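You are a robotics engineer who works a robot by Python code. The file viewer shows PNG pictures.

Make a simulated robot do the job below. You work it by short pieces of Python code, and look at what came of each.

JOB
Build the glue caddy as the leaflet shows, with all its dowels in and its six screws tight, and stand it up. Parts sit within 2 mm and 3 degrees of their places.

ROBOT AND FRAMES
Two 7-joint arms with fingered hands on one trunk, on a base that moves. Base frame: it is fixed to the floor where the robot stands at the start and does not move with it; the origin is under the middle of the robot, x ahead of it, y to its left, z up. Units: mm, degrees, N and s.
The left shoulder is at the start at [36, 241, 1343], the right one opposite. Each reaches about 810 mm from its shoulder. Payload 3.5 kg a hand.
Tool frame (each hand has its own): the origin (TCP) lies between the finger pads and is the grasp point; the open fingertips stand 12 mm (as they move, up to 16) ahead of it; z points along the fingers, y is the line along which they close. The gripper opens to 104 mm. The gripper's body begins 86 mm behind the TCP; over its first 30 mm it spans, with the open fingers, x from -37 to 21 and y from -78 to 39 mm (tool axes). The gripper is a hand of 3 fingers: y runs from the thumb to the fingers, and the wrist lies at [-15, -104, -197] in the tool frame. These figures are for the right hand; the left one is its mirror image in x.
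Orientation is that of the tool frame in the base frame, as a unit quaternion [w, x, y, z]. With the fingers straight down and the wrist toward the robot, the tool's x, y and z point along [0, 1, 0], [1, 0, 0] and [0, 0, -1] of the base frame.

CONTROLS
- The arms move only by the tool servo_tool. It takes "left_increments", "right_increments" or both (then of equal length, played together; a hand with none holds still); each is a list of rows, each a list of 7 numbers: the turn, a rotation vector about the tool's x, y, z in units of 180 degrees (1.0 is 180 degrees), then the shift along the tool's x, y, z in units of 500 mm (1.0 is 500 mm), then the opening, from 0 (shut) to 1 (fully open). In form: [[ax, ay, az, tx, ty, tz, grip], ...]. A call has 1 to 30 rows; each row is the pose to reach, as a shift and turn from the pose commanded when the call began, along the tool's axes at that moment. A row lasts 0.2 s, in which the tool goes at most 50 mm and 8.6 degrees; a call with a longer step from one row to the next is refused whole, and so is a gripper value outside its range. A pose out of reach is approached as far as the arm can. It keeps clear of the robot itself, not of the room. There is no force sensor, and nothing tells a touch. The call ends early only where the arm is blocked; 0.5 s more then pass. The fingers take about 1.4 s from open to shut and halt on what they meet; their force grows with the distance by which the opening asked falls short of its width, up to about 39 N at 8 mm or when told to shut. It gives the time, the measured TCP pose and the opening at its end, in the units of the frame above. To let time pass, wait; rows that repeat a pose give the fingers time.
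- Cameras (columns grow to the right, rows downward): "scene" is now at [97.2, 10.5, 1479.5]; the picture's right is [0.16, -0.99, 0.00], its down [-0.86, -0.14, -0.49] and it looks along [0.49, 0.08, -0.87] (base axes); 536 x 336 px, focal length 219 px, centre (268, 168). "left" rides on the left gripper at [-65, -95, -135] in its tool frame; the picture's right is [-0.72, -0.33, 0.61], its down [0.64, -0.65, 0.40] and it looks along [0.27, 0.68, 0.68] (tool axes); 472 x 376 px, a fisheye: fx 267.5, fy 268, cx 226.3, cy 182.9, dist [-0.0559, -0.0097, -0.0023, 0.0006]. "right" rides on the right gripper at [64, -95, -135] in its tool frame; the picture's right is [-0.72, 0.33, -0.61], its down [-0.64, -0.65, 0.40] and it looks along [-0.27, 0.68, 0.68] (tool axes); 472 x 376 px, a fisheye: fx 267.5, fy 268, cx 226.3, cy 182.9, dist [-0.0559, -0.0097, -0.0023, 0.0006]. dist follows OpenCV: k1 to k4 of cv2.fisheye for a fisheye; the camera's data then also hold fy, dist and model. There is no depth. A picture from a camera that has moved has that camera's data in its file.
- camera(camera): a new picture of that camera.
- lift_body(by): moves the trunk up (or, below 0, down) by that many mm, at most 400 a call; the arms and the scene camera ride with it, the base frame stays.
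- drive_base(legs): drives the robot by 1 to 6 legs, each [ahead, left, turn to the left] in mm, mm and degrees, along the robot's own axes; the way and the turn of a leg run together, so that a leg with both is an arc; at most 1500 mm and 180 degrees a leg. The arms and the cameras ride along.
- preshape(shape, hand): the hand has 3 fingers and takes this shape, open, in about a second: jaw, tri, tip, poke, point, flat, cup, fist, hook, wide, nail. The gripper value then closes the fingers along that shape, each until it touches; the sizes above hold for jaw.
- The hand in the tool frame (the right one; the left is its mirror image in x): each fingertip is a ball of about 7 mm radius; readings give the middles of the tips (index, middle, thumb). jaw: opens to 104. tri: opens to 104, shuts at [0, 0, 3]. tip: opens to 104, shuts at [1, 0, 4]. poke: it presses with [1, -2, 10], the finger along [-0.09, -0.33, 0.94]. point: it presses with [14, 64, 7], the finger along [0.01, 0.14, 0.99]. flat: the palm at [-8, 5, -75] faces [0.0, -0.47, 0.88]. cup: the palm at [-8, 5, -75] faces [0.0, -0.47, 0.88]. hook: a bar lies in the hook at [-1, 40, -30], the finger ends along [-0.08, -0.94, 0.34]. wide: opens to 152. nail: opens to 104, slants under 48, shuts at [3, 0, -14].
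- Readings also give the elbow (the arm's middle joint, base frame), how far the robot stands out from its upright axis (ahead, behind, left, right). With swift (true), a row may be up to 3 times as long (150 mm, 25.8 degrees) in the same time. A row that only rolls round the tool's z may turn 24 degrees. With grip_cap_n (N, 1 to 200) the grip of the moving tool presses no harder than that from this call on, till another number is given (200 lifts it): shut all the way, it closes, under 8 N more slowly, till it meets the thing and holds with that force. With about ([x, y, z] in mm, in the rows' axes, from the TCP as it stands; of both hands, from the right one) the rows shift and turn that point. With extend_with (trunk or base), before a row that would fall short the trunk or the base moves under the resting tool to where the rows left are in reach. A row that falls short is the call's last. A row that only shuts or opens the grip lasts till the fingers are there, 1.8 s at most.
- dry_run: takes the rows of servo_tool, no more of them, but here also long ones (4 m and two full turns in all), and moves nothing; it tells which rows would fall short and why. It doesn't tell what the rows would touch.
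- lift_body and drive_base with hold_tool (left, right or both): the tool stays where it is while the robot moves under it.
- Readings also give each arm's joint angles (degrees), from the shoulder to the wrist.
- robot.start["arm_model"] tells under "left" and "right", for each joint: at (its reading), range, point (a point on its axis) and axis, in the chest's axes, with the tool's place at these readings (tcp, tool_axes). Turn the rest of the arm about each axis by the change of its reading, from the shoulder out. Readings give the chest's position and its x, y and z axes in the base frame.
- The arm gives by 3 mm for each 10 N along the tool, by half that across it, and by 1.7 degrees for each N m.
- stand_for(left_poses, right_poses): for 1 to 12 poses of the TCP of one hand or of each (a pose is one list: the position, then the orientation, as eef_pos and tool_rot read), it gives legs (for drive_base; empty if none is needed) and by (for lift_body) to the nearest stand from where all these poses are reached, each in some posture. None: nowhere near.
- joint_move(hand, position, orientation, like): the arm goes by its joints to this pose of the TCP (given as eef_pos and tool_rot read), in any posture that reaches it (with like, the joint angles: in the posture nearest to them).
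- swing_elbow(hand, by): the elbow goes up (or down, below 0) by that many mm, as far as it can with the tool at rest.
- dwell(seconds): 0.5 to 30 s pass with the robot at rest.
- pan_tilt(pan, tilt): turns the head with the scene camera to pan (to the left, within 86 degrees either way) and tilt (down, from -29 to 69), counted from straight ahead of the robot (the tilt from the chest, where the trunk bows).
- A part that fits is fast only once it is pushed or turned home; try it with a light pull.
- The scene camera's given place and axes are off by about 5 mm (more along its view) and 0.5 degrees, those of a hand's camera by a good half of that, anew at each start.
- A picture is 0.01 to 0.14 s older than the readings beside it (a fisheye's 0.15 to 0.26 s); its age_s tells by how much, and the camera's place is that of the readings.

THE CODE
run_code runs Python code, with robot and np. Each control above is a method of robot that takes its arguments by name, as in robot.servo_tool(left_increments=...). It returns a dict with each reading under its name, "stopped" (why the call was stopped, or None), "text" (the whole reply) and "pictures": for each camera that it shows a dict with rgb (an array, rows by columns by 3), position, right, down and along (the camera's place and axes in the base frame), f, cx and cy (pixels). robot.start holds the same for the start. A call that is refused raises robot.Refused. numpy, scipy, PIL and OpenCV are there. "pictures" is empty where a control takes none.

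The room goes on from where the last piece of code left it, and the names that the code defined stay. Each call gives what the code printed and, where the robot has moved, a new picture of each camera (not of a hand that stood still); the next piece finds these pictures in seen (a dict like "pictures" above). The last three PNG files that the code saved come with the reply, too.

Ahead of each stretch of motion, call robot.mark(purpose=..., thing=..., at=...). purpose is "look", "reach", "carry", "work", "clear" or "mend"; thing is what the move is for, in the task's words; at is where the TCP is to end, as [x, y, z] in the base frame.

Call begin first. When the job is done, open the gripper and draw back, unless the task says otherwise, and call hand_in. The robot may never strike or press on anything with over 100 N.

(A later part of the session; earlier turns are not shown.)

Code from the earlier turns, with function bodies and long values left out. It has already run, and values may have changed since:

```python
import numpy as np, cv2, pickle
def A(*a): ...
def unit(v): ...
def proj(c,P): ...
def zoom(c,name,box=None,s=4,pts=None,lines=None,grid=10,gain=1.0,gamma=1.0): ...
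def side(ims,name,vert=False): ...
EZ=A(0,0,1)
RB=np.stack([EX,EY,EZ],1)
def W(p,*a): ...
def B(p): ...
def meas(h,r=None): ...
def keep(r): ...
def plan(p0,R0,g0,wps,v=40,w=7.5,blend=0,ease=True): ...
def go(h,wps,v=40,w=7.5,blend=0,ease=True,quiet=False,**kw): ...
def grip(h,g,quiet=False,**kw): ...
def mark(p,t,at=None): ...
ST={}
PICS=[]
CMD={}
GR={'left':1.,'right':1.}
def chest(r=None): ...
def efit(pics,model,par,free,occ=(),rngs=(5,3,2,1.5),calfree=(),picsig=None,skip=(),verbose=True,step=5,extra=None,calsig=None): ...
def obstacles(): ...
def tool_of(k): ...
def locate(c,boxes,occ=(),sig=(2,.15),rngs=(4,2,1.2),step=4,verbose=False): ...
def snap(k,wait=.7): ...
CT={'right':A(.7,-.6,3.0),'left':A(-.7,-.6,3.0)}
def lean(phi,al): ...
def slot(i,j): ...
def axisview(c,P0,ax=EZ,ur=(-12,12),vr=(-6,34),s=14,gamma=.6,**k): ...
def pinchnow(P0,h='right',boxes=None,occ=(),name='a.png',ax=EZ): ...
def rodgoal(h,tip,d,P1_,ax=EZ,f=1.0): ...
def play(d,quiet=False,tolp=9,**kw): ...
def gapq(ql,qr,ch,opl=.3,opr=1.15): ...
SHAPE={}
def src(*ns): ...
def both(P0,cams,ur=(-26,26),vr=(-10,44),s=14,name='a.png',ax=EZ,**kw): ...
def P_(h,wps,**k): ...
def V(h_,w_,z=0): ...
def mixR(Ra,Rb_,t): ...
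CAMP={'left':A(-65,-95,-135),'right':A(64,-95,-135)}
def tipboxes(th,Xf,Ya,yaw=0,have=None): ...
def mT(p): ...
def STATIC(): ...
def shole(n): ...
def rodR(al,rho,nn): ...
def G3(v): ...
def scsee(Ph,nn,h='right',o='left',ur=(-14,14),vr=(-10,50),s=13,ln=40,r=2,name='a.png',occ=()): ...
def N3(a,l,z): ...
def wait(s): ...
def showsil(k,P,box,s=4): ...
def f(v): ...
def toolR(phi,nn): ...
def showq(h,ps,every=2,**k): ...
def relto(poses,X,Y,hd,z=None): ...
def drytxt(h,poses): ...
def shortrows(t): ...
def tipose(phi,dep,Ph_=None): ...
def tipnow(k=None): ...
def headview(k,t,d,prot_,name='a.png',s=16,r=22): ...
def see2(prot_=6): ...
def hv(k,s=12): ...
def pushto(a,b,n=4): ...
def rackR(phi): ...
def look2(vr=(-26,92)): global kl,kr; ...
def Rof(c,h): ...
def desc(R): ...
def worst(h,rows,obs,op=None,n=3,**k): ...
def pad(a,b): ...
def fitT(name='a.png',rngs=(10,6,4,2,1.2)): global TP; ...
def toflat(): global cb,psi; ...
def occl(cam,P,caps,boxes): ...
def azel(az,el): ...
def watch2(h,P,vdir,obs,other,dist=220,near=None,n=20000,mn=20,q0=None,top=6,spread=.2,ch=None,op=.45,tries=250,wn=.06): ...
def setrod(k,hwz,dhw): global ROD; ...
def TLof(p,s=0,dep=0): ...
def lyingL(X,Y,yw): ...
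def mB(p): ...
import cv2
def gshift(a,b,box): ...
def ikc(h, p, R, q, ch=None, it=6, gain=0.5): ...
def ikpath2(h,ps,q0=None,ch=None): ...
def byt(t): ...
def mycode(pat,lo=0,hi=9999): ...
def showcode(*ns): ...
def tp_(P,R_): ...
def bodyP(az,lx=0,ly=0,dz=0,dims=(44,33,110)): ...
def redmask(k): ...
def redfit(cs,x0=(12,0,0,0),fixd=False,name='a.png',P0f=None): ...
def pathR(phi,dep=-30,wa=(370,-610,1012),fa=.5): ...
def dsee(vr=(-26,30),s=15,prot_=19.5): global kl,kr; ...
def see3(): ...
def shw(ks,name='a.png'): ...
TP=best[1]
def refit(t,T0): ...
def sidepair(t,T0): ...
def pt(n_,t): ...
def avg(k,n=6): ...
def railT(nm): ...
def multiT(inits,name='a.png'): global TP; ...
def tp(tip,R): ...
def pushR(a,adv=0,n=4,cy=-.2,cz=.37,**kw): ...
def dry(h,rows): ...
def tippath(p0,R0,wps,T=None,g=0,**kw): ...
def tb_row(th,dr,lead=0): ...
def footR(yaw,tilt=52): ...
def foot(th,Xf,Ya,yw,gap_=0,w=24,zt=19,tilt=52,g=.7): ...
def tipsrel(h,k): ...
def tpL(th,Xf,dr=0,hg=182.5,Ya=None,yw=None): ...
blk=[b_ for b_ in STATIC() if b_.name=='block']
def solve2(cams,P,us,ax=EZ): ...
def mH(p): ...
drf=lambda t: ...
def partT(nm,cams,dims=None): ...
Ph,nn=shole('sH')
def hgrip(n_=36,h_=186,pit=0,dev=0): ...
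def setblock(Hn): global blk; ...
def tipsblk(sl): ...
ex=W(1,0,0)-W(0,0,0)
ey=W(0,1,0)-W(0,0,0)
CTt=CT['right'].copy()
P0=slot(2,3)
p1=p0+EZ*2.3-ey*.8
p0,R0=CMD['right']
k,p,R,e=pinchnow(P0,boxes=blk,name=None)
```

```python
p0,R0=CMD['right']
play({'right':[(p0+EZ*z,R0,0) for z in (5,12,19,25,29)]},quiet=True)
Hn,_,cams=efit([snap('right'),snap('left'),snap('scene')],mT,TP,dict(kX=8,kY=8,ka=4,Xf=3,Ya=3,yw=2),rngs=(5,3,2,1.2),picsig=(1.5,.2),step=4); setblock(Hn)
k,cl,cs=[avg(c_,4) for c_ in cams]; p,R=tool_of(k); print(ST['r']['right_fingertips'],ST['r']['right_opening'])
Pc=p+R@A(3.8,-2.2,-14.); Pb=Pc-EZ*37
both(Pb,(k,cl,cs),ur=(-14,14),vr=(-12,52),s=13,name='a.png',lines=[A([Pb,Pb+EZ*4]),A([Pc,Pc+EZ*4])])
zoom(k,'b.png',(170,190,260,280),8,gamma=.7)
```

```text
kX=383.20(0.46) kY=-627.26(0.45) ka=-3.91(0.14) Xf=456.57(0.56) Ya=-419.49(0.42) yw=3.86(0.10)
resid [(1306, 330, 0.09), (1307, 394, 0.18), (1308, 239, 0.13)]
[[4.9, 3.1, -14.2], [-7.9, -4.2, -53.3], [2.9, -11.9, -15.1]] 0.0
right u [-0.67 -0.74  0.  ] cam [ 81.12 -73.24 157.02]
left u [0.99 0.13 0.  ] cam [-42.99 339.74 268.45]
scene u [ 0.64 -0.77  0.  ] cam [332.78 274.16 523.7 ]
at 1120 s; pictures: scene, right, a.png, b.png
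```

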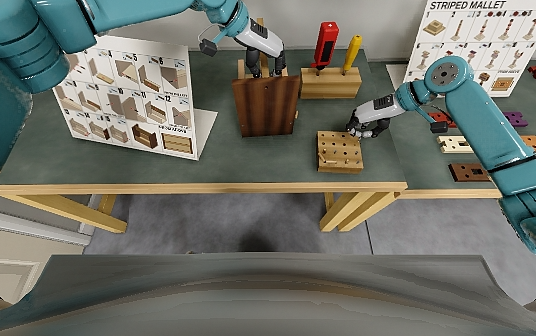

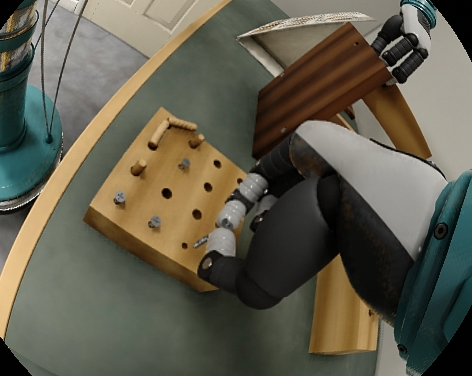

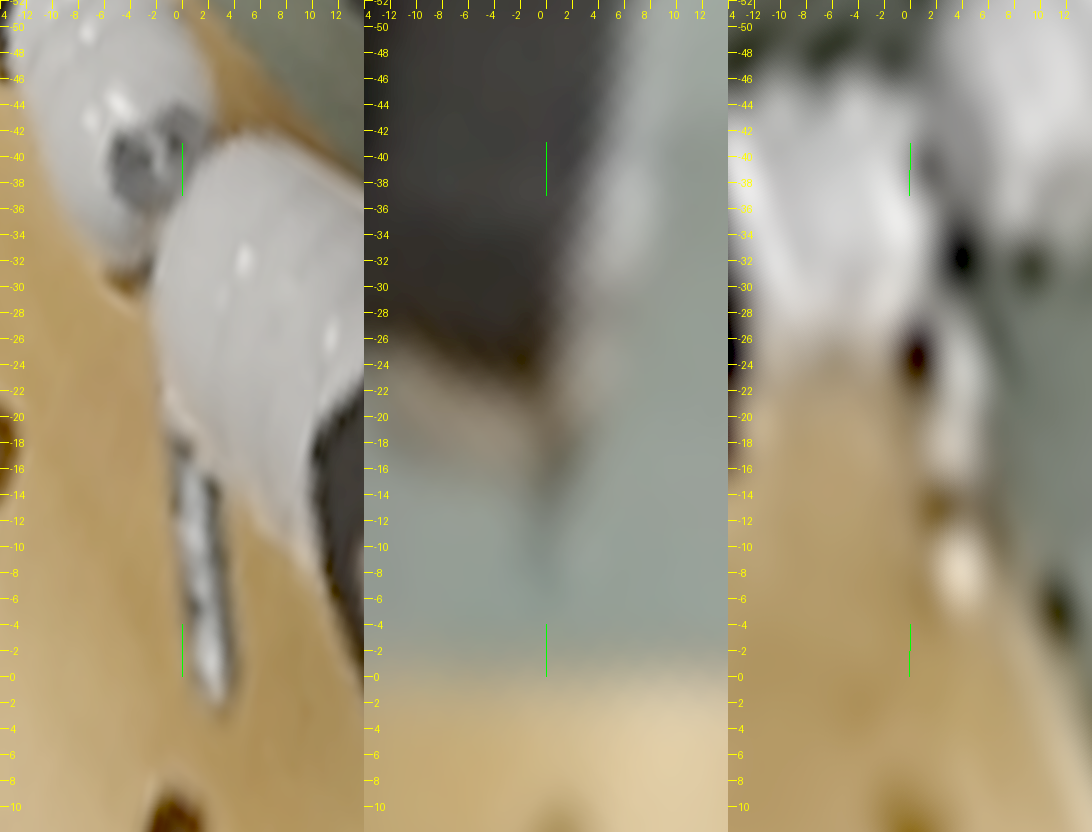

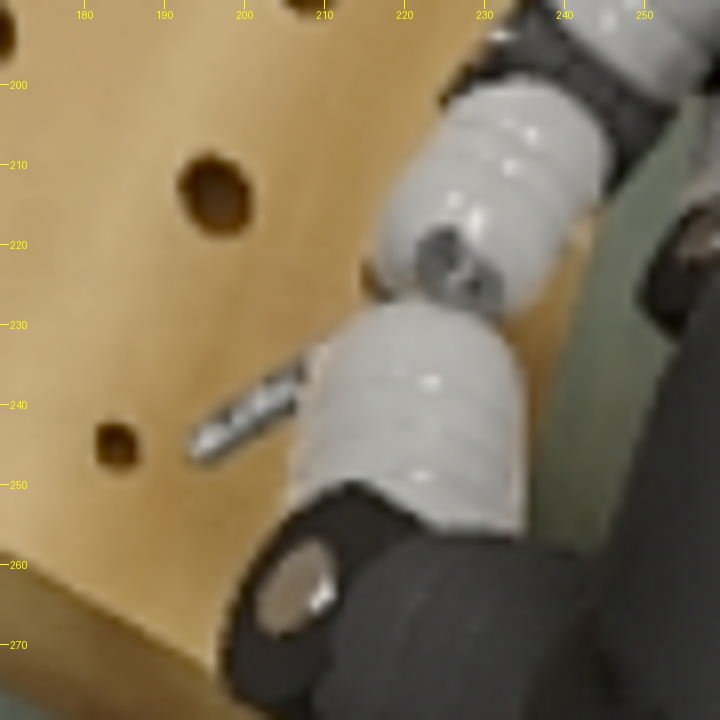

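```python
tip=Pb+V(0,-3.3,-1); hd_=Pb+V(.3,2.3,39); ROD=(R.T@(tip-p),R.T@unit(hd_-tip)); print(ROD)
k1=avg(snap('right'),3); wait(1); k2=avg(snap('right'),3); print(gshift(k1,k2,(188,232,210,252)),gshift(k1,k2,(150,170,200,220)),ST['r']['right_fingertips'])
for k_ in ('Xf','Ya','yw'): TP[k_]=Hn[k_]
Ph,nn=shole('sH'); ly=np.cross(EZ,nn); h='right'; tb=tipboxes(90,TP['Xf'],TP['Ya'],TP['yw']); obsA=[o_ for o_ in obstacles()]+tb
p0,R0=CMD[h]; VOR=p-meas('right')[0]; print(VOR)
for rho in (-30,-45):
    Ri=rodR(0,rho,nn)
    wps=[(tip+EZ*25-VOR,mixR(R0,Ri,.05),0),(W(385,-590,930),mixR(R0,Ri,.45),0),(Ph-nn*45-ly*45-EZ*12-VOR,mixR(R0,Ri,.92),0),(Ph-nn*9-VOR,Ri,0)]
    ps=tippath(p0,R0,wps,blend=25,v=22,w=6); rr=ikpath2(h,ps); ql=A(ST['r']['left_joint angles'])
    print(rho,len(ps),worst(h,ps+[(ps[-1][0]+nn*29,Ri,0)],obsA,op=.1),dry(h,ps+[(ps[-1][0]+nn*29,Ri,0)]),rr[-1][0].round(),min(gapq(ql,r_[0],chest(),.2,.1)[0] for r_ in rr),G3(ps[-1][0]+Ri@CAMP[h]-Ph),G3(Ri[:,1]))
```

```text
(array([ 3.07, -5.36, 24.  ]), array([ 0.04,  0.13, -0.99]))
(array([-0.06, -0.06], dtype=float32), 0.969) (array([-1.  ,  0.88], dtype=float32), 0.998) [[4.9, 3.1, -14.2], [-7.9, -4.2, -53.3], [2.9, -11.9, -15.1]]
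[-0.81  1.88 -3.34]
-30 22 (np.float64(0.2), 14, [(11, 'thumb', 'side'), (21, 'fing', 'side'), (29, 'thumb', 'handle')]) ok [ 69.  23. -84. 120.  18. -76. -73.] (61, 'palm', 'thumb') [-157.03 -104.54   71.11] [-0.13  0.5  -0.86]
-45 21 (np.float64(0.0), 12, [(11, 'thumb', 'side'), (21, 'fing', 'side'), (29, 'thumb', 'handle')]) ok [ 58.  27. -75. 122.  13. -64. -70.] (62, 'palm', 'thumb') [-157.03 -118.59   42.28] [-0.13  0.7  -0.7 ]
at 1121 s; pictures: scene
```

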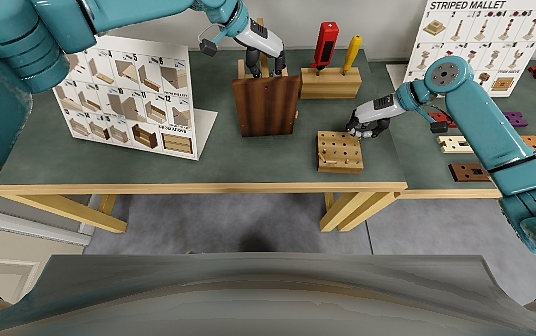

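```python
Ri=rodR(0,-35,nn); VOR=VOR*A(1,1,.4)
wps=[(tip+EZ*25-VOR,mixR(R0,Ri,.05),0),(W(385,-590,930),mixR(R0,Ri,.45),0),(Ph-nn*45-ly*45-EZ*12-VOR,mixR(R0,Ri,.92),0),(Ph-nn*10-VOR,Ri,0)]
ps=tippath(p0,R0,wps,blend=25,v=22,w=6); assert dry(h,ps)=='ok'
mark('carry','screw',ps[-1][0])
play({h:ps})
k,cl,tip,d=scsee(Ph,nn,vr=(-10,56),s=12); print(ST['r']['right_fingertips'])
```

```text
right bench [ 420.69 -417.19  994.6 ] off [-1.5   2.11 -2.57] ang [0.15 0.02 0.3 ] open 0.0 q [52.6, 21.7, -69.9, 120.3, 13.0, -74.5, -84.0] elbow [ 195. -752. 1036.]
t 1125.9 robot bench [ -77.91 -422.85] head 17.1 chest z 1230.4 stopped None
tip-hole (in,left,up) [-12.58   0.6   -1.08] dir [ 1. -0. -0.] vis-cmd [-2.63  2.69 -2.36] open 0.0
right u [0.   0.47 0.88] cam [-160.02 -106.13   56.45]
left u [-0.   0.8 -0.6] cam [-38.97  90.79 121.57]
[[4.9, 3.1, -14.2], [-7.9, -4.2, -53.3], [2.9, -11.9, -15.1]]
at 1126 s; pictures: scene, right, a.png
```

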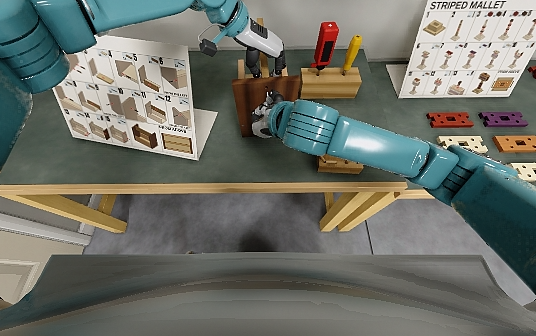

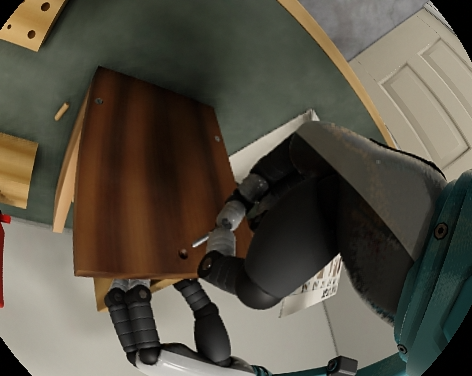

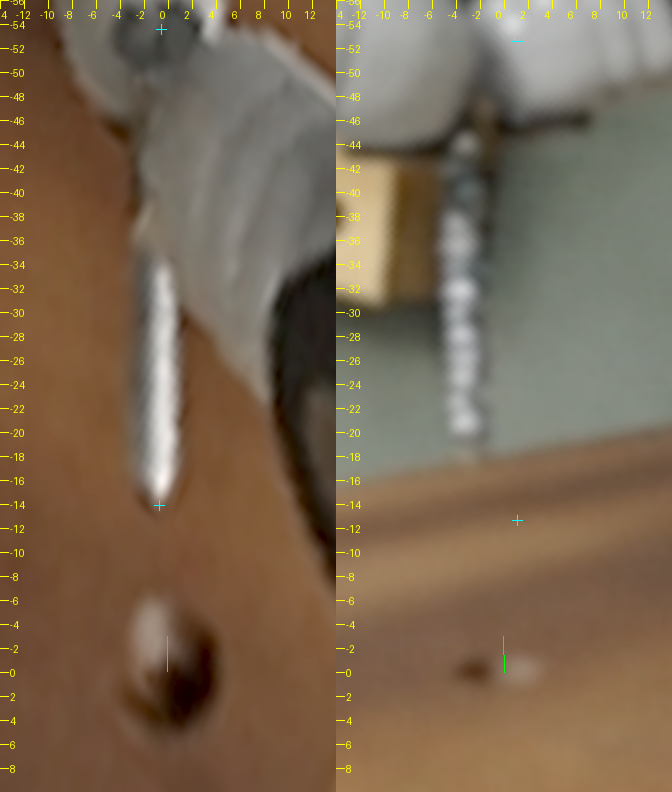

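```python
tip=Ph+N3(-17.4,-3.0,.5); d=-unit(N3(1,.015,-.01))
p,R=meas('right'); ROD=(R.T@(tip-p),R.T@d)
pg,Rg=rodgoal(h,tip,d,Ph+N3(-3.5,0,-.8),ax=-nn)
go(h,[(pg,Rg,None)],v=4,w=2.5,quiet=True)
k,cl,tip,d=scsee(Ph,nn,vr=(-10,36),s=17)
p,R=meas('right'); print('enc tip',G3(p+R@ROD[0]-Ph))
```

```text
tip-hole (in,left,up) [-4.43  1.91  1.22] dir [ 1.   -0.01 -0.  ] vis-cmd [-2.18  4.23 -0.6 ] open 0.0
right u [-0.    0.49  0.87] cam [-147.74  -99.2    56.19]
left u [-0.   0.8 -0.6] cam [-38.82  90.9  121.45]
enc tip [-3.85 -0.12  0.2 ]
at 1127 s; pictures: scene, right, a.png
```

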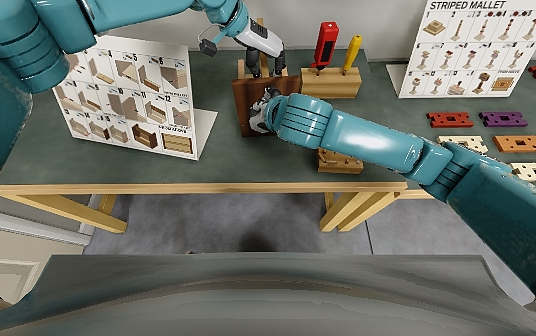

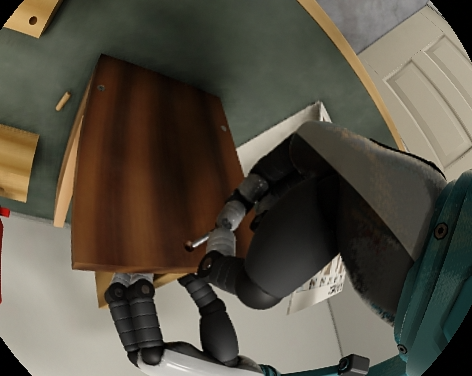

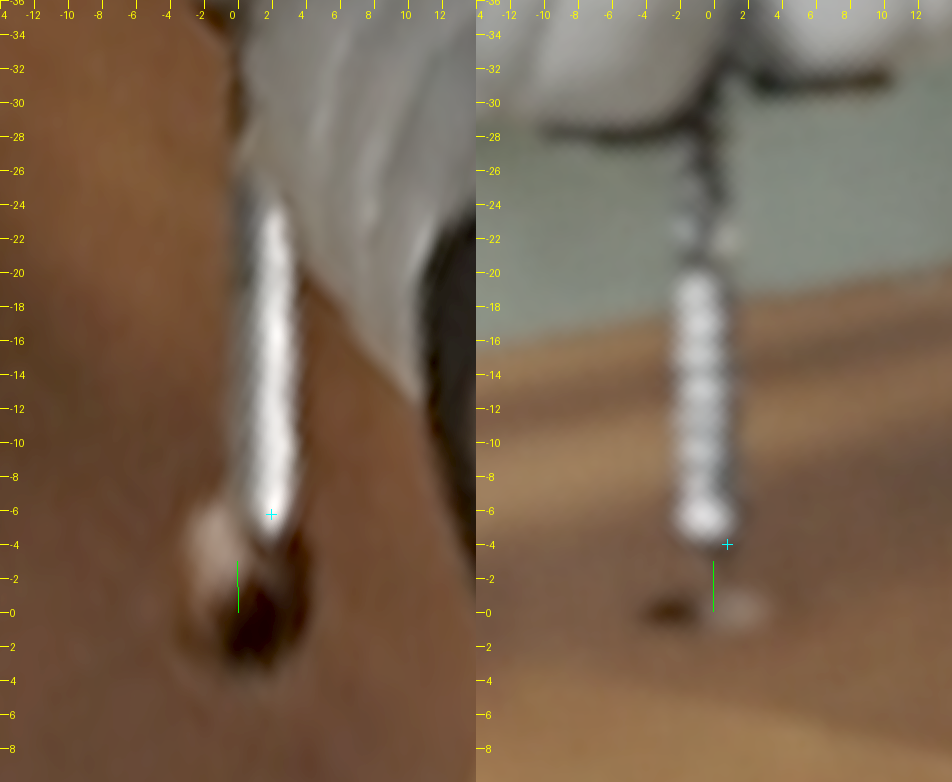

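```python
p0,R0=CMD[h]; p1=p0+N3(0,-.6,-.8)
mark('work','screw',p1+nn*24)
play({h:[(p1+nn*a_,R0,0) for a_ in (1,3,5.5,8.5,11.5,14)]},quiet=True)
k,cl,tip,d=scsee(Ph,nn,vr=(-10,36),s=17); print(ST['r']['right_fingertips'])
p,R=meas('right'); print('enc tip',G3(p+R@ROD[0]-Ph))
```

```text
tip-hole (in,left,up) [ 9.21 -0.25 -0.13] dir [ 1. -0.  0.] vis-cmd [-2.55  2.65 -1.13] open 0.0
right u [-0.    0.47  0.88] cam [-133.99 -101.94   54.03]
left u [-0.   0.8 -0.6] cam [-38.39  91.   121.58]
[[4.9, 3.1, -14.2], [-7.9, -4.2, -53.3], [2.9, -11.9, -15.1]]
enc tip [10.94 -3.46 -0.28]
at 1129 s; pictures: scene, right, a.png
```

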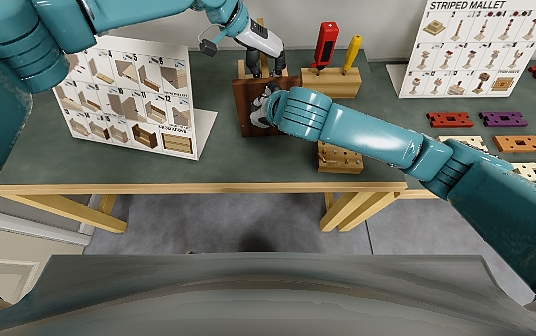

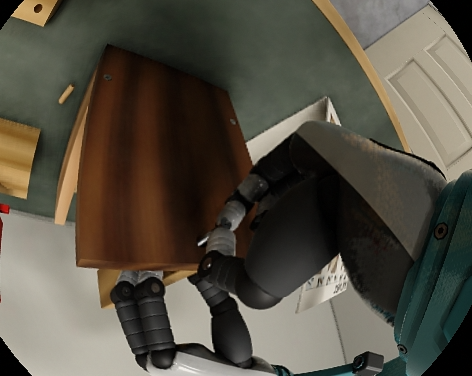

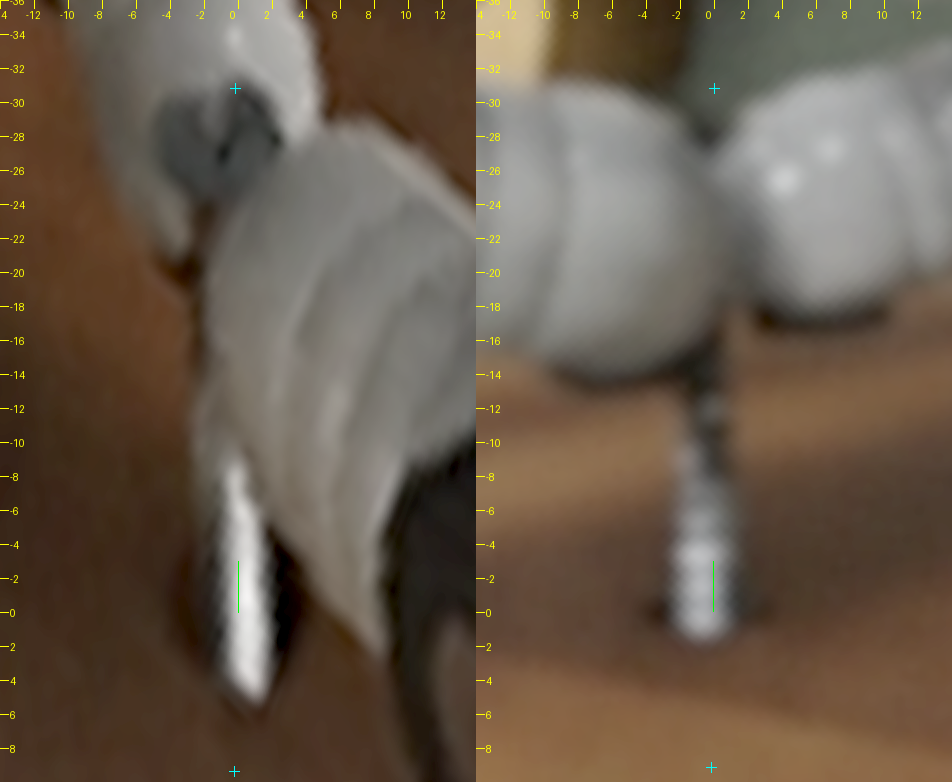

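```python
p0,R0=CMD[h]
play({h:[(p0+N3(a_,min(1,a_/4)*.6,min(1,a_/4)*1.0),R0,0) for a_ in (2,4.5,7,9,10)]},quiet=True)
k,cl,tip,d=scsee(Ph,nn,vr=(-10,36),s=17); print(ST['r']['right_fingertips'])
p,R=meas('right'); print('enc tip',G3(p+R@ROD[0]-Ph),'lag',G3(p-CMD[h][0]))
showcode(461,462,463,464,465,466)
```

```text
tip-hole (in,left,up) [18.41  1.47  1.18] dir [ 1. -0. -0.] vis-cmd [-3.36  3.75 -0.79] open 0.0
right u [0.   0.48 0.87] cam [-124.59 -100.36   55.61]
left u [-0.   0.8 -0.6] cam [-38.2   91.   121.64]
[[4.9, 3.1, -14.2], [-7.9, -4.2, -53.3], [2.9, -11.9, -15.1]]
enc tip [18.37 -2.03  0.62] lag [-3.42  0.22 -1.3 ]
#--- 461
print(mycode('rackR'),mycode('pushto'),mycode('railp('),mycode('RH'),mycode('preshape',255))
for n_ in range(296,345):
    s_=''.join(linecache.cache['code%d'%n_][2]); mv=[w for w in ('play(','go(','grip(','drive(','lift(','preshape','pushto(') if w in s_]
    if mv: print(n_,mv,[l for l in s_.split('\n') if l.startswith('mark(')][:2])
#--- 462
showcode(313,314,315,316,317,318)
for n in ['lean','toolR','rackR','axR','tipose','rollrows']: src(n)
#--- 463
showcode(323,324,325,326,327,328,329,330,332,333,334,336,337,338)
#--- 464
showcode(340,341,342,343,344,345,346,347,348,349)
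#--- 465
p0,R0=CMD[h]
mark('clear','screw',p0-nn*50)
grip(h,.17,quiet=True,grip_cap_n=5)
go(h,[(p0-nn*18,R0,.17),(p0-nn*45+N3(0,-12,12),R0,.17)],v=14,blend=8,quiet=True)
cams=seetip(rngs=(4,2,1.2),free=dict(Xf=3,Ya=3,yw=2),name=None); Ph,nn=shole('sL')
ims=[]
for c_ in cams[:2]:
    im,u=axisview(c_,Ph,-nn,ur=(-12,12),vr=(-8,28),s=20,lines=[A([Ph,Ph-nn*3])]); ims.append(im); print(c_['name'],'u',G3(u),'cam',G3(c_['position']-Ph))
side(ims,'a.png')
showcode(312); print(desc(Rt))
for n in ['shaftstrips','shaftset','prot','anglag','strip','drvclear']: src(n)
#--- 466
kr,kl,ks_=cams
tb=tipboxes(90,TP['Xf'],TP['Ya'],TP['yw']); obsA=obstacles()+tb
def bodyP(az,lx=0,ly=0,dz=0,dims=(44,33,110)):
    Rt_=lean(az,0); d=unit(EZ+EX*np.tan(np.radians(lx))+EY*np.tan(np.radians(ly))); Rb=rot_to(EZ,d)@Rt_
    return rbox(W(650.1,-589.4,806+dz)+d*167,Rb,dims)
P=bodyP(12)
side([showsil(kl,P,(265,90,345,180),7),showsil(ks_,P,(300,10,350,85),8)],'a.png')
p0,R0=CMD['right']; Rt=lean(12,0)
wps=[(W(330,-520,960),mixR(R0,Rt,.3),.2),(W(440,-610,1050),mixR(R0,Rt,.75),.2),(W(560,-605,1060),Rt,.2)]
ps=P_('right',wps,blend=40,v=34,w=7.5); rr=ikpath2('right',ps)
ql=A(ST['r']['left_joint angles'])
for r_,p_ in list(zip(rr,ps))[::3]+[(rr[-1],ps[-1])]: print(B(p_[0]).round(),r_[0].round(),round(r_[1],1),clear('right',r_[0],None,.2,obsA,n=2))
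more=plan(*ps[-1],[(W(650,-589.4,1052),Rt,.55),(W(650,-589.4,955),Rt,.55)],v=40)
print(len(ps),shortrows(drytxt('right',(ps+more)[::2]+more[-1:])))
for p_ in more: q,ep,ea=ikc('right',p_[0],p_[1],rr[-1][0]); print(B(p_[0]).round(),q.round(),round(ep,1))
at 1130 s; pictures: scene, right, a.png
```

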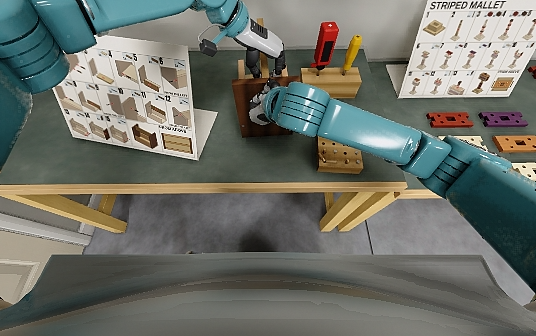

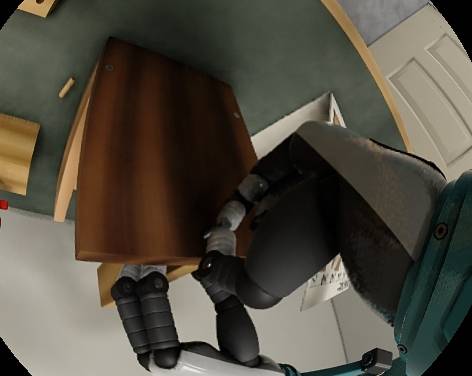

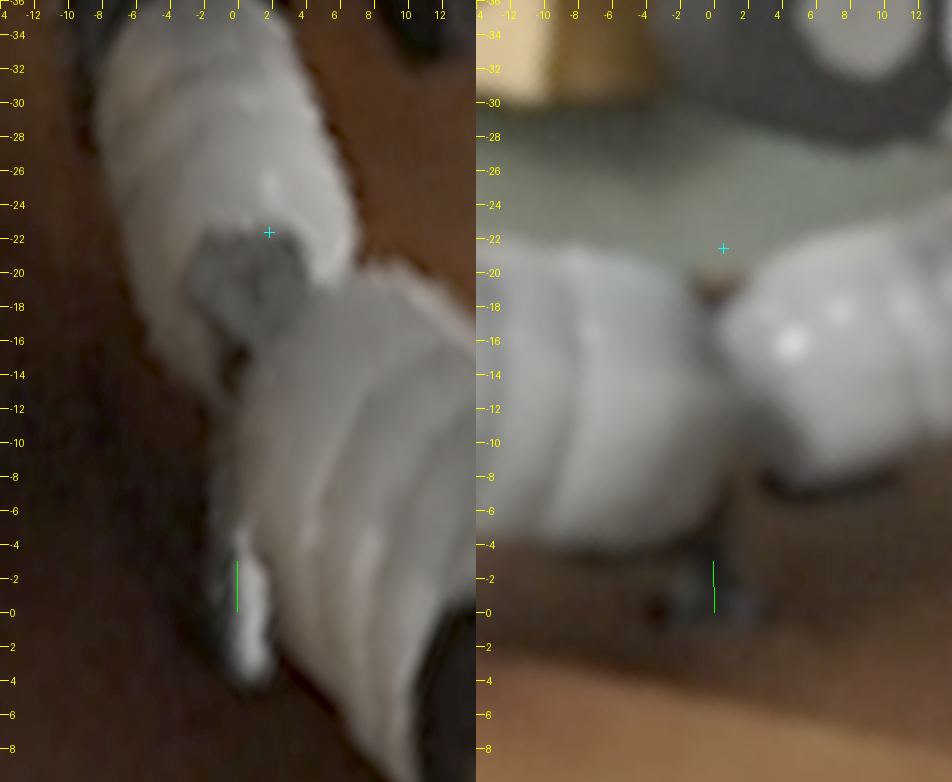

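```python
p0,R0=CMD[h]; p0=p0-nn*1.5; Rt=lean(20,0)
mark('clear','screw',p0-nn*50)
play({h:[(p0,R0,.12),(p0,R0,.22),(p0,R0,.22)]},quiet=True,grip_cap_n=5)
wps=[(p0-nn*26,R0,.22),(W(345,-500,1030),mixR(R0,Rt,.3),.22),(W(440,-610,1060),mixR(R0,Rt,.75),.22),(W(560,-610,1065),Rt,.22)]
ps=plan(p0,R0,.22,wps,blend=18,v=30,w=7.5); rr=ikpath2('right',ps); ql=A(ST['r']['left_joint angles'])
w_=worst('right',ps[3:],obsA,op=.3); g_=min(gapq(ql,r_[0],chest(),.2,.3)[0] for r_ in rr); print(len(ps),w_,g_,dry('right',ps)); assert w_[2][0][0]>10 and g_[0]>20
play({h:ps[:4]},quiet=True)
cams=fitT(name=None,rngs=(4,2,1.2)); Ph,nn=shole('sH')
ims=[]
for c_ in cams[:2]:
    im,u=axisview(c_,Ph,-nn,ur=(-12,12),vr=(-8,28),s=20,lines=[A([Ph,Ph-nn*3])]); ims.append(im); print(c_['name'],'u',G3(u),'cam',G3(c_['position']-Ph))
side(ims,'b.png')
mark('reach','driver',W(650,-589,958))
play({h:ps[4:]})
cams=fitT(name=None,rngs=(4,2,1.2)); kr,kl,ks_=cams
side([showsil(kr,bodyP(20),(150,150,330,376),3),showsil(ks_,bodyP(20),(300,10,350,85),8)],'a.png')
```

```text
22 (np.float64(0.0), 3, [(29, 'fing', 'red'), (64, 'fing', 'side'), (74, 'thumb', 'side')]) (41, 'fing', 'thumb') ok
0.59 {'th': 90.0, 'Xf': 456.0, 'Ya': -419.8, 'yw': 3.7}
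TCP h,w,n [189.56  -2.89  38.91] tips [[184.7, -12.2, 31.1], [187.1, -13.3, 49.0], [188.4, 12.5, 38.0]] y axis [-0.01 -1.   -0.  ]
right u [0.   0.48 0.88] cam [-212.47 -115.34   63.39]
left u [-0.   0.8 -0.6] cam [-38.6   90.74 121.35]
right bench [ 557.51 -609.3  1064.6 ] off [-2.49  0.7  -0.4 ] ang [-0.32 -0.01  0.14] open 23.6 q [65.5, 12.8, -19.4, 77.8, 30.7, -93.7, 0.2] elbow [ 247. -723. 1100.]
t 1137.0 robot bench [ -77.91 -422.85] head 17.1 chest z 1229.9 stopped None
0.66 {'th': 90.0, 'Xf': 457.4, 'Ya': -420.0, 'yw': 3.5}
TCP h,w,n [189.59  -2.89  38.31] tips [[185.1, -12.4, 33.7], [186.3, -12.7, 48.7], [188.4, 12.5, 37.4]] y axis [-0.01 -1.   -0.01]
at 1137 s; pictures: scene, right, b.png, a.png
```

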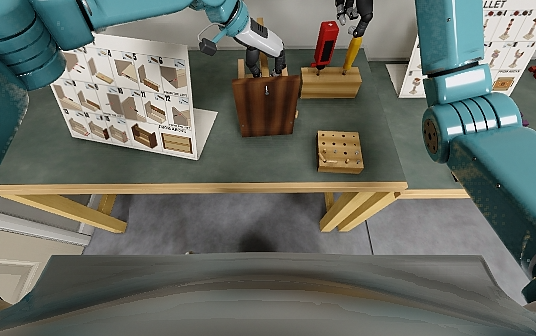

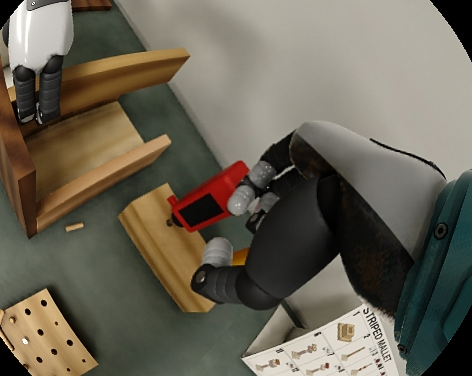

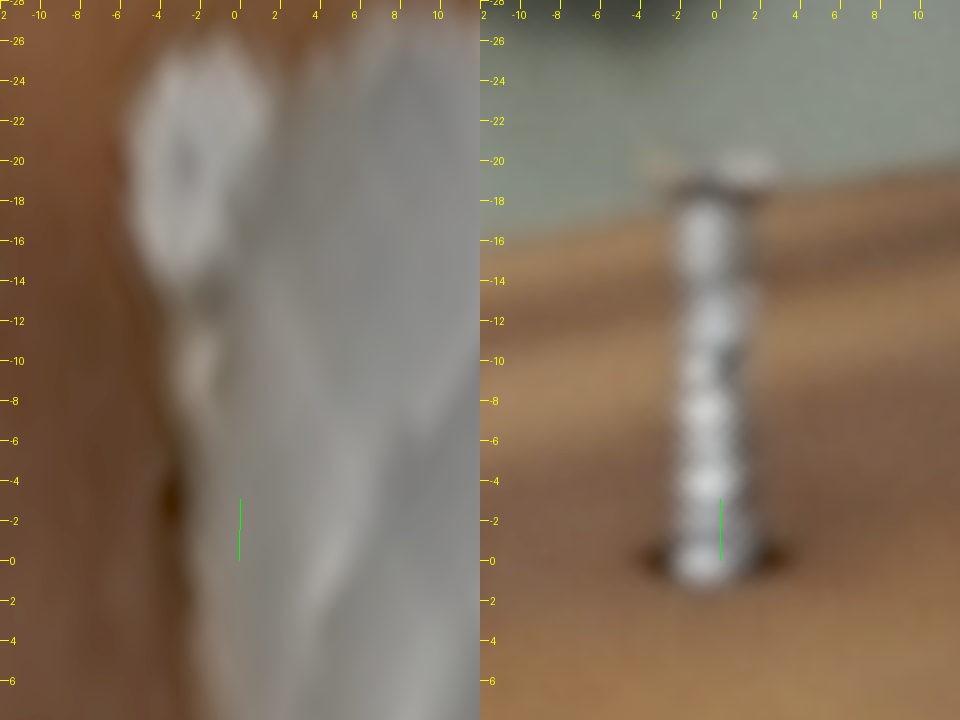

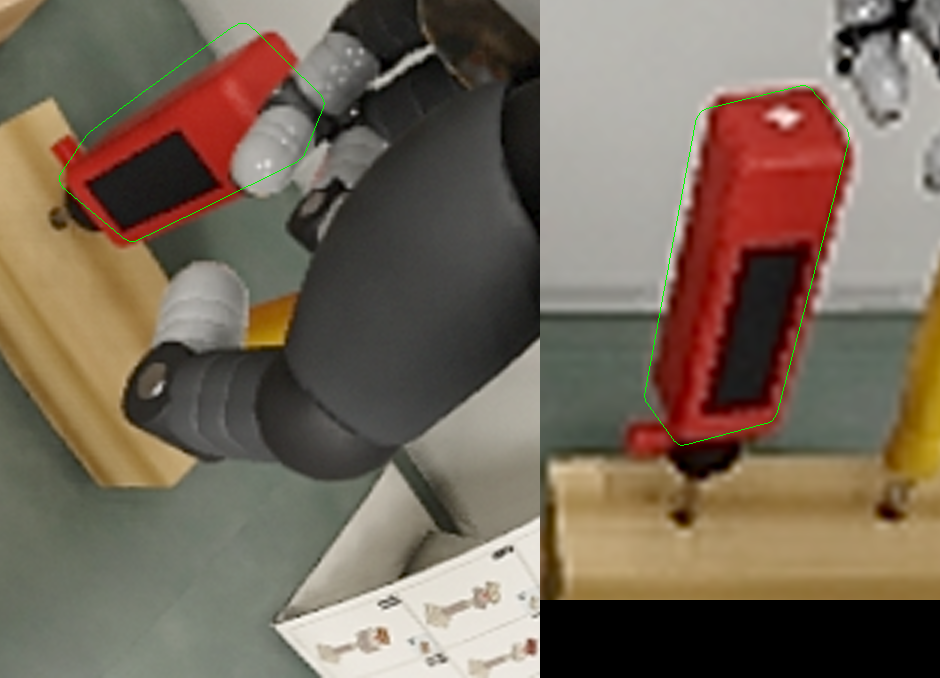

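```python
keep(robot.preshape(shape='jaw',hand='right')); GR['right']=1.0; SHAPE['right']='jaw'; CT['right']=CTt.copy()
cams=fitT(name=None,rngs=(3,2,1.2)); kr,kl,ks_=cams
old=[c_ for c_ in PICS if c_['name']=='left' and abs(c_['t']-977.2)<.1][0]; old=locate(old,[b_ for b_ in STATIC() if b_.name in('rack',)],sig=(2.5,.3),rngs=(4,2,1.2))
v=redfit([kr,ks_,old],(20,1,-1,0)); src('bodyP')
```

```text
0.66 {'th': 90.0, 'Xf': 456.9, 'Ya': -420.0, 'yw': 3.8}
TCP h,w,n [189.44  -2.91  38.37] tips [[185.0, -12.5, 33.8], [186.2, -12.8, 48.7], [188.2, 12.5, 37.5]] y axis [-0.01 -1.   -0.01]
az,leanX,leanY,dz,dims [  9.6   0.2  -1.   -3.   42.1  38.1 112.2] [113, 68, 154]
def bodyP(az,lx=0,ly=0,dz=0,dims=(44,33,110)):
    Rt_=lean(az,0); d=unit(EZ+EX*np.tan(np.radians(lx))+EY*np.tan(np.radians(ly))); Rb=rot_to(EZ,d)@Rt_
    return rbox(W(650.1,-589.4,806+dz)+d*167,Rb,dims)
at 1139 s; pictures: scene, right, a.png
```

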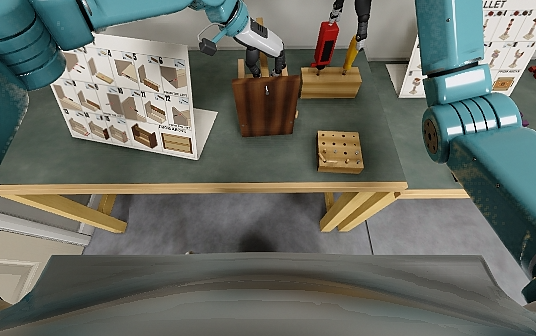

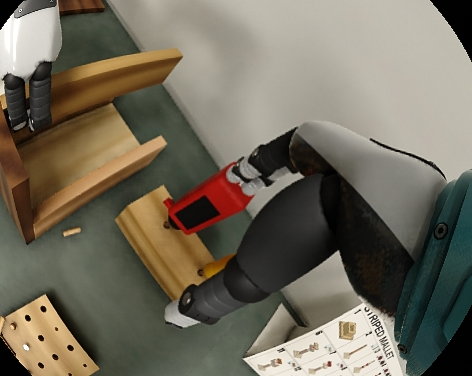

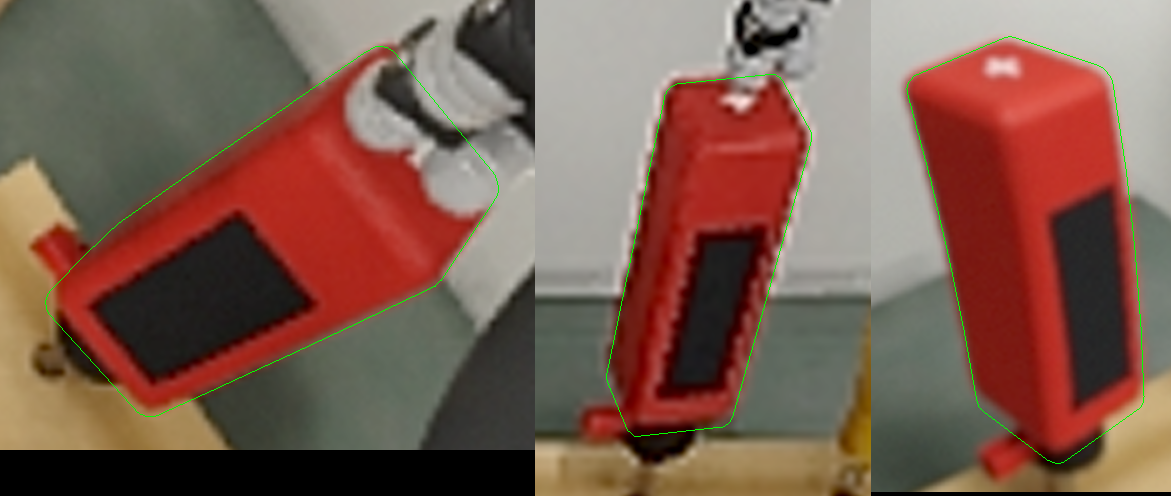

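```python
def padyaw(k,box):
    k=avg(k,4) if k['t']==ST['r']['t'] else k; x0,y0,x1,y1=box; s=8
    im=cv2.resize(k['rgb'][y0:y1,x0:x1],None,fx=s,fy=s,interpolation=cv2.INTER_CUBIC).astype(float)
    m=((im[...,0]<75)&(im[...,0]<im[...,1]*1.7+12)).astype(np.uint8); m=cv2.morphologyEx(m,cv2.MORPH_OPEN,np.ones((9,9),np.uint8))
    cs_,_=cv2.findContours(m,cv2.RETR_EXTERNAL,cv2.CHAIN_APPROX_NONE); c0=A([m.shape[1]/2,m.shape[0]/2])
    cn=min([c_ for c_ in cs_ if cv2.contourArea(c_)>3000],key=lambda c_:np.linalg.norm(c_[:,0].mean(0)-c0))
    q=cv2.approxPolyDP(cn,.04*cv2.arcLength(cn,True),True)[:,0]; pts=cn[:,0].astype(float); out=[]
    for i in range(len(q)):
        a_,b_=q[i].astype(float),q[(i+1)%len(q)].astype(float); u=unit(b_-a_); tt=(pts-a_)@u/np.linalg.norm(b_-a_); dd=np.abs((pts-a_)@A([-u[1],u[0]]))
        sel=pts[(tt>.15)&(tt<.85)&(dd<12)]; px=(sel+.5)/s-.5+A([x0,y0]); rays=A([ray(k,p_)[1] if isinstance(ray(k,p_),tuple) else ray(k,p_) for p_ in px])
        nrm=np.linalg.svd(rays)[2][-1]; hd_=unit(np.cross(nrm,EZ)); hb=RB.T@hd_
        out.append((round(np.linalg.norm(b_-a_)/s),round(np.degrees(np.arcsin(abs(nrm[2]))),1),round((np.degrees(np.arctan2(hb[1],hb[0]))-90+90)%180-90,1)))
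    return out
print([n_ for n_ in ('ray','unproj','back','hit','onz') if n_ in globals()])
try: print(padyaw(kr,(172,188,228,234))); print(padyaw(old,(345,45,380,110)))
except Exception as e: print(repr(e))
```

```text
[]
NameError("name 'ray' is not defined")
at 1141 s; pictures: none, as the robot has not moved
```

```python
def ray(c,px):
    x=(px[0]-c['cx'])/c['f']; y=(px[1]-c['cy'])/c.get('fy',c['f'])
    if c.get('dist') is not None and c['name']!='scene':
        td=np.hypot(x,y); t=td; k1,k2_,k3,k4=c['dist']
        for _ in range(12): t=t-(t*(1+k1*t**2+k2_*t**4+k3*t**6+k4*t**8)-td)/(1+3*k1*t**2+5*k2_*t**4+7*k3*t**6+9*k4*t**8)
        v=A([x/td*np.sin(t),y/td*np.sin(t),np.cos(t)])
    else: v=unit(A([x,y,1.]))
    return v[0]*A(c['right'])+v[1]*A(c['down'])+v[2]*A(c['along'])
print(proj(kr,kr['position']+ray(kr,(100,80))*200))
print(padyaw(kr,(172,188,228,234))); print(padyaw(old,(345,45,380,110)))
```

```text
[100.  80.]
[(32, np.float64(1.1), np.float64(87.2)), (18, np.float64(34.5), np.float64(6.5)), (33, np.float64(1.4), np.float64(80.1)), (21, np.float64(41.6), np.float64(6.4))]
[(14, np.float64(51.8), np.float64(4.5)), (44, np.float64(0.2), np.float64(57.6)), (13, np.float64(41.3), np.float64(5.6)), (43, np.float64(0.7), np.float64(53.3))]
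at 1143 s; pictures: none, as the robot has not moved
```

```python
Rt=lean(6,0); VO=tool_of(kr)[0]-meas('right')[0]; print(B(VO))
pg=W(650.6,-591.6,958)+Rt[:,0]*1.5-VO
wps=[(pg+EZ*92,Rt,.62),(pg+EZ*22,Rt,.58)]
ps=P_('right',wps,blend=14,v=24); ql=A(ST['r']['left_joint angles']); rr=ikpath2('right',ps)
print(worst('right',ps,[o_ for o_ in obsA if o_.name!='red']),dry('right',ps),min(gapq(ql,r_[0],chest(),.2,.6)[0] for r_ in rr),[B(p_[0]).round().tolist() for p_ in ps])
play({'right':ps},grip_cap_n=8)
kr=locate(snap('right'),STATIC(),sig=(2.5,.3),rngs=(7,4,2,1.2)); ks_=locate(snap('scene'),STATIC(),sig=(4,.5),rngs=(7,4,2,1.2))
side([zoom(kr,None,(60,100,380,376),2.5,gamma=.7),zoom(ks_,None,(290,0,370,90),7,gamma=.7)],'a.png'); print(ST['r']['right_fingertips'],B(tool_of(kr)[0]),B(pg+VO))
```

```text
[-0.03  1.57 -0.3 ]
(np.float64(0.1), 23, [(52, 'thumb', 'yellow'), (53, 'palm', 'yellow'), (58, 'fing', 'yellow')]) ok (80, 'fing', 'cam') [[571.0, -608.0, 1063.0], [592.0, -603.0, 1060.0], [614.0, -599.0, 1056.0], [635.0, -595.0, 1053.0], [649.0, -592.0, 1043.0], [650.0, -592.0, 1021.0], [650.0, -592.0, 999.0], [650.0, -592.0, 986.0], [650.0, -592.0, 980.0]]
right bench [ 650.96 -591.64  980.  ] off [ 0.49  0.04 -0.3 ] ang [-0.07  0.09  0.27] open 61.5 q [76.8, 2.2, -27.0, 33.4, 22.4, -63.7, 6.7] elbow [ 270. -666. 1152.]
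t 1147.2 robot bench [ -77.91 -422.85] head 17.1 chest z 1230.0 stopped None
[[6.2, 42.5, 3.5], [-11.5, 35.6, 4.3], [-0.9, -34.7, 3.8]] [ 649.98 -590.48  979.4 ] [ 650.44 -590.11  958.  ]
at 1147 s; pictures: scene, right, a.png
```

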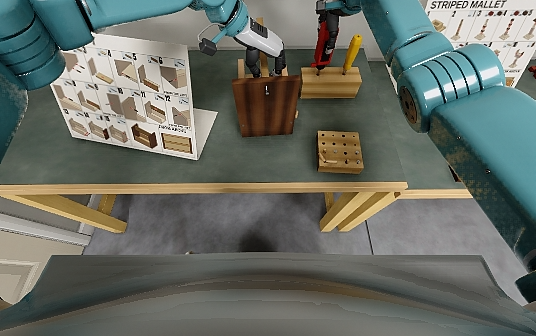

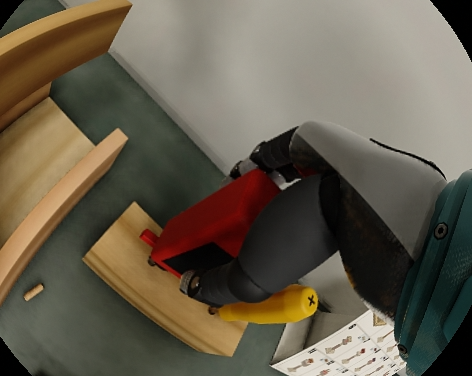

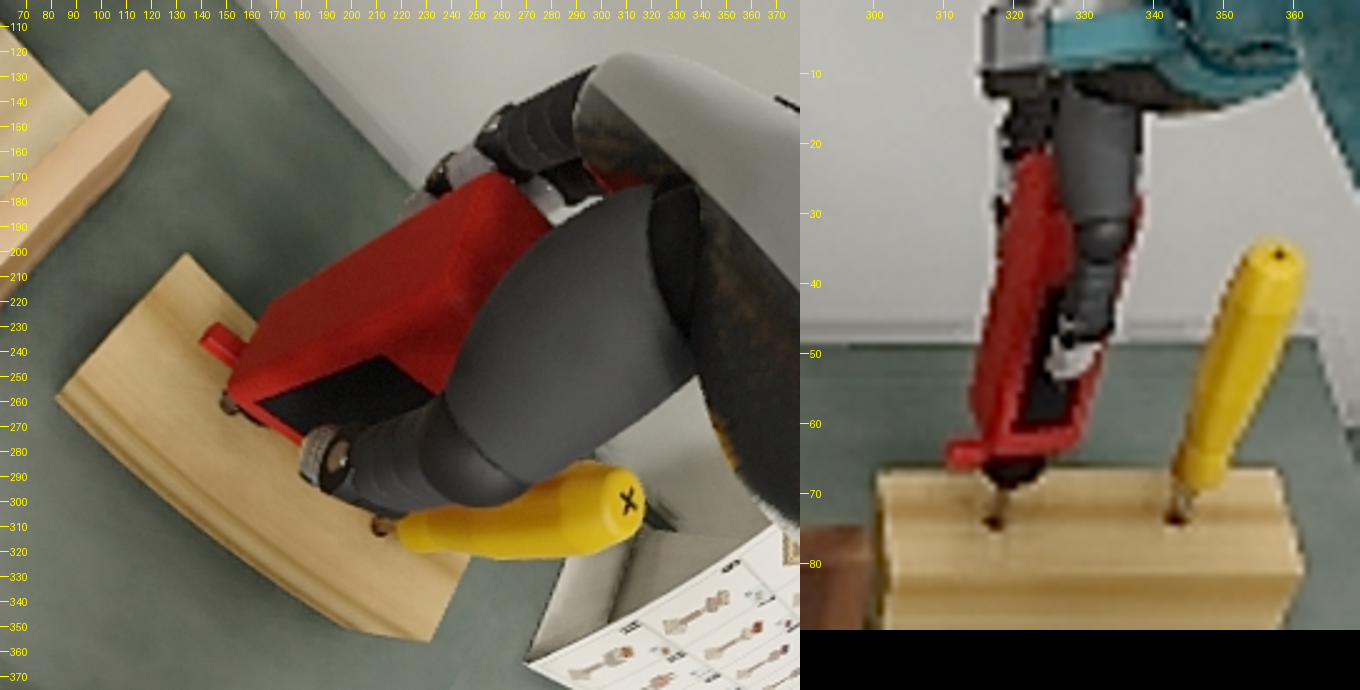

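```python
go('right',[(pg,Rt,.48)],v=9,quiet=True); print(ST['r']['right_fingertips'],B(meas('right')[0]-pg))
grip('right',0,grip_cap_n=8,quiet=True); print(ST['r']['right_opening'],ST['r']['right_fingertips'],B(meas('right')[0]))
play({'right':[(pg-EZ*2.5,Rt,0),(pg-EZ*5,Rt,0),(pg-EZ*7,Rt,0)]})
kr=locate(snap('right'),STATIC(),sig=(2.5,.3),rngs=(7,4,2,1.2)); ks_=locate(snap('scene'),STATIC(),sig=(4,.5),rngs=(7,4,2,1.2))
side([zoom(kr,None,(60,100,380,376),2.5,gamma=.7),zoom(ks_,None,(290,0,370,90),7,gamma=.7)],'a.png'); print(ST['r']['right_fingertips'],B(tool_of(kr)[0]))
last=None
for c_ in PICS:
    if c_['name']=='right' and 850<c_['t']<875 and 'right_opening' in c_ and abs(B(c_['right_eef_pos'])[0]-650)<8 and c_['t']!=last: last=c_['t']; print(c_['t'],B(c_['right_eef_pos']).round(1),c_['right_opening'],c_['right_fingertips'])
```

```text
[[6.1, 32.2, 3.9], [-11.3, 31.9, 3.1], [-0.7, -32.0, 3.1]] [-1.93  1.32 -0.1 ]
38.8 [[5.8, 26.2, 4.2], [-10.9, 25.9, 3.4], [0.2, -27.2, 2.4]] [ 648.98 -590.6   958.  ]
right bench [ 651.3  -589.23  956.1 ] off [0.83 2.45 4.8 ] ang [-0.05 -0.48  0.43] open 38.1 q [75.8, 1.4, -27.0, 30.0, 22.1, -59.2, 5.9] elbow [ 271. -659. 1145.]
t 1151.1 robot bench [ -77.91 -422.85] head 17.1 chest z 1230.1 stopped None
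[[6.2, 24.4, 4.7], [-10.9, 25.9, 3.4], [0.2, -27.2, 2.4]] [ 651.39 -589.36  955.26]
850.4 [ 651.5 -587.9  979.8] 60.4 [[6.3, 36.6, 3.4], [-10.7, 37.7, 3.5], [-0.1, -37.7, 2.7]]
853.7 [ 652.2 -588.8  954.1] 39.3 [[5.9, 25.8, 4.0], [-11.7, 25.9, 3.2], [0.1, -26.2, 2.6]]
860.1 [ 653.2 -590.6 1042.1] 33.6 [[5.1, 24.9, 3.8], [-10.5, 25.8, 3.1], [1.2, -26.5, 2.7]]
at 1153 s; pictures: scene, right, a.png
```

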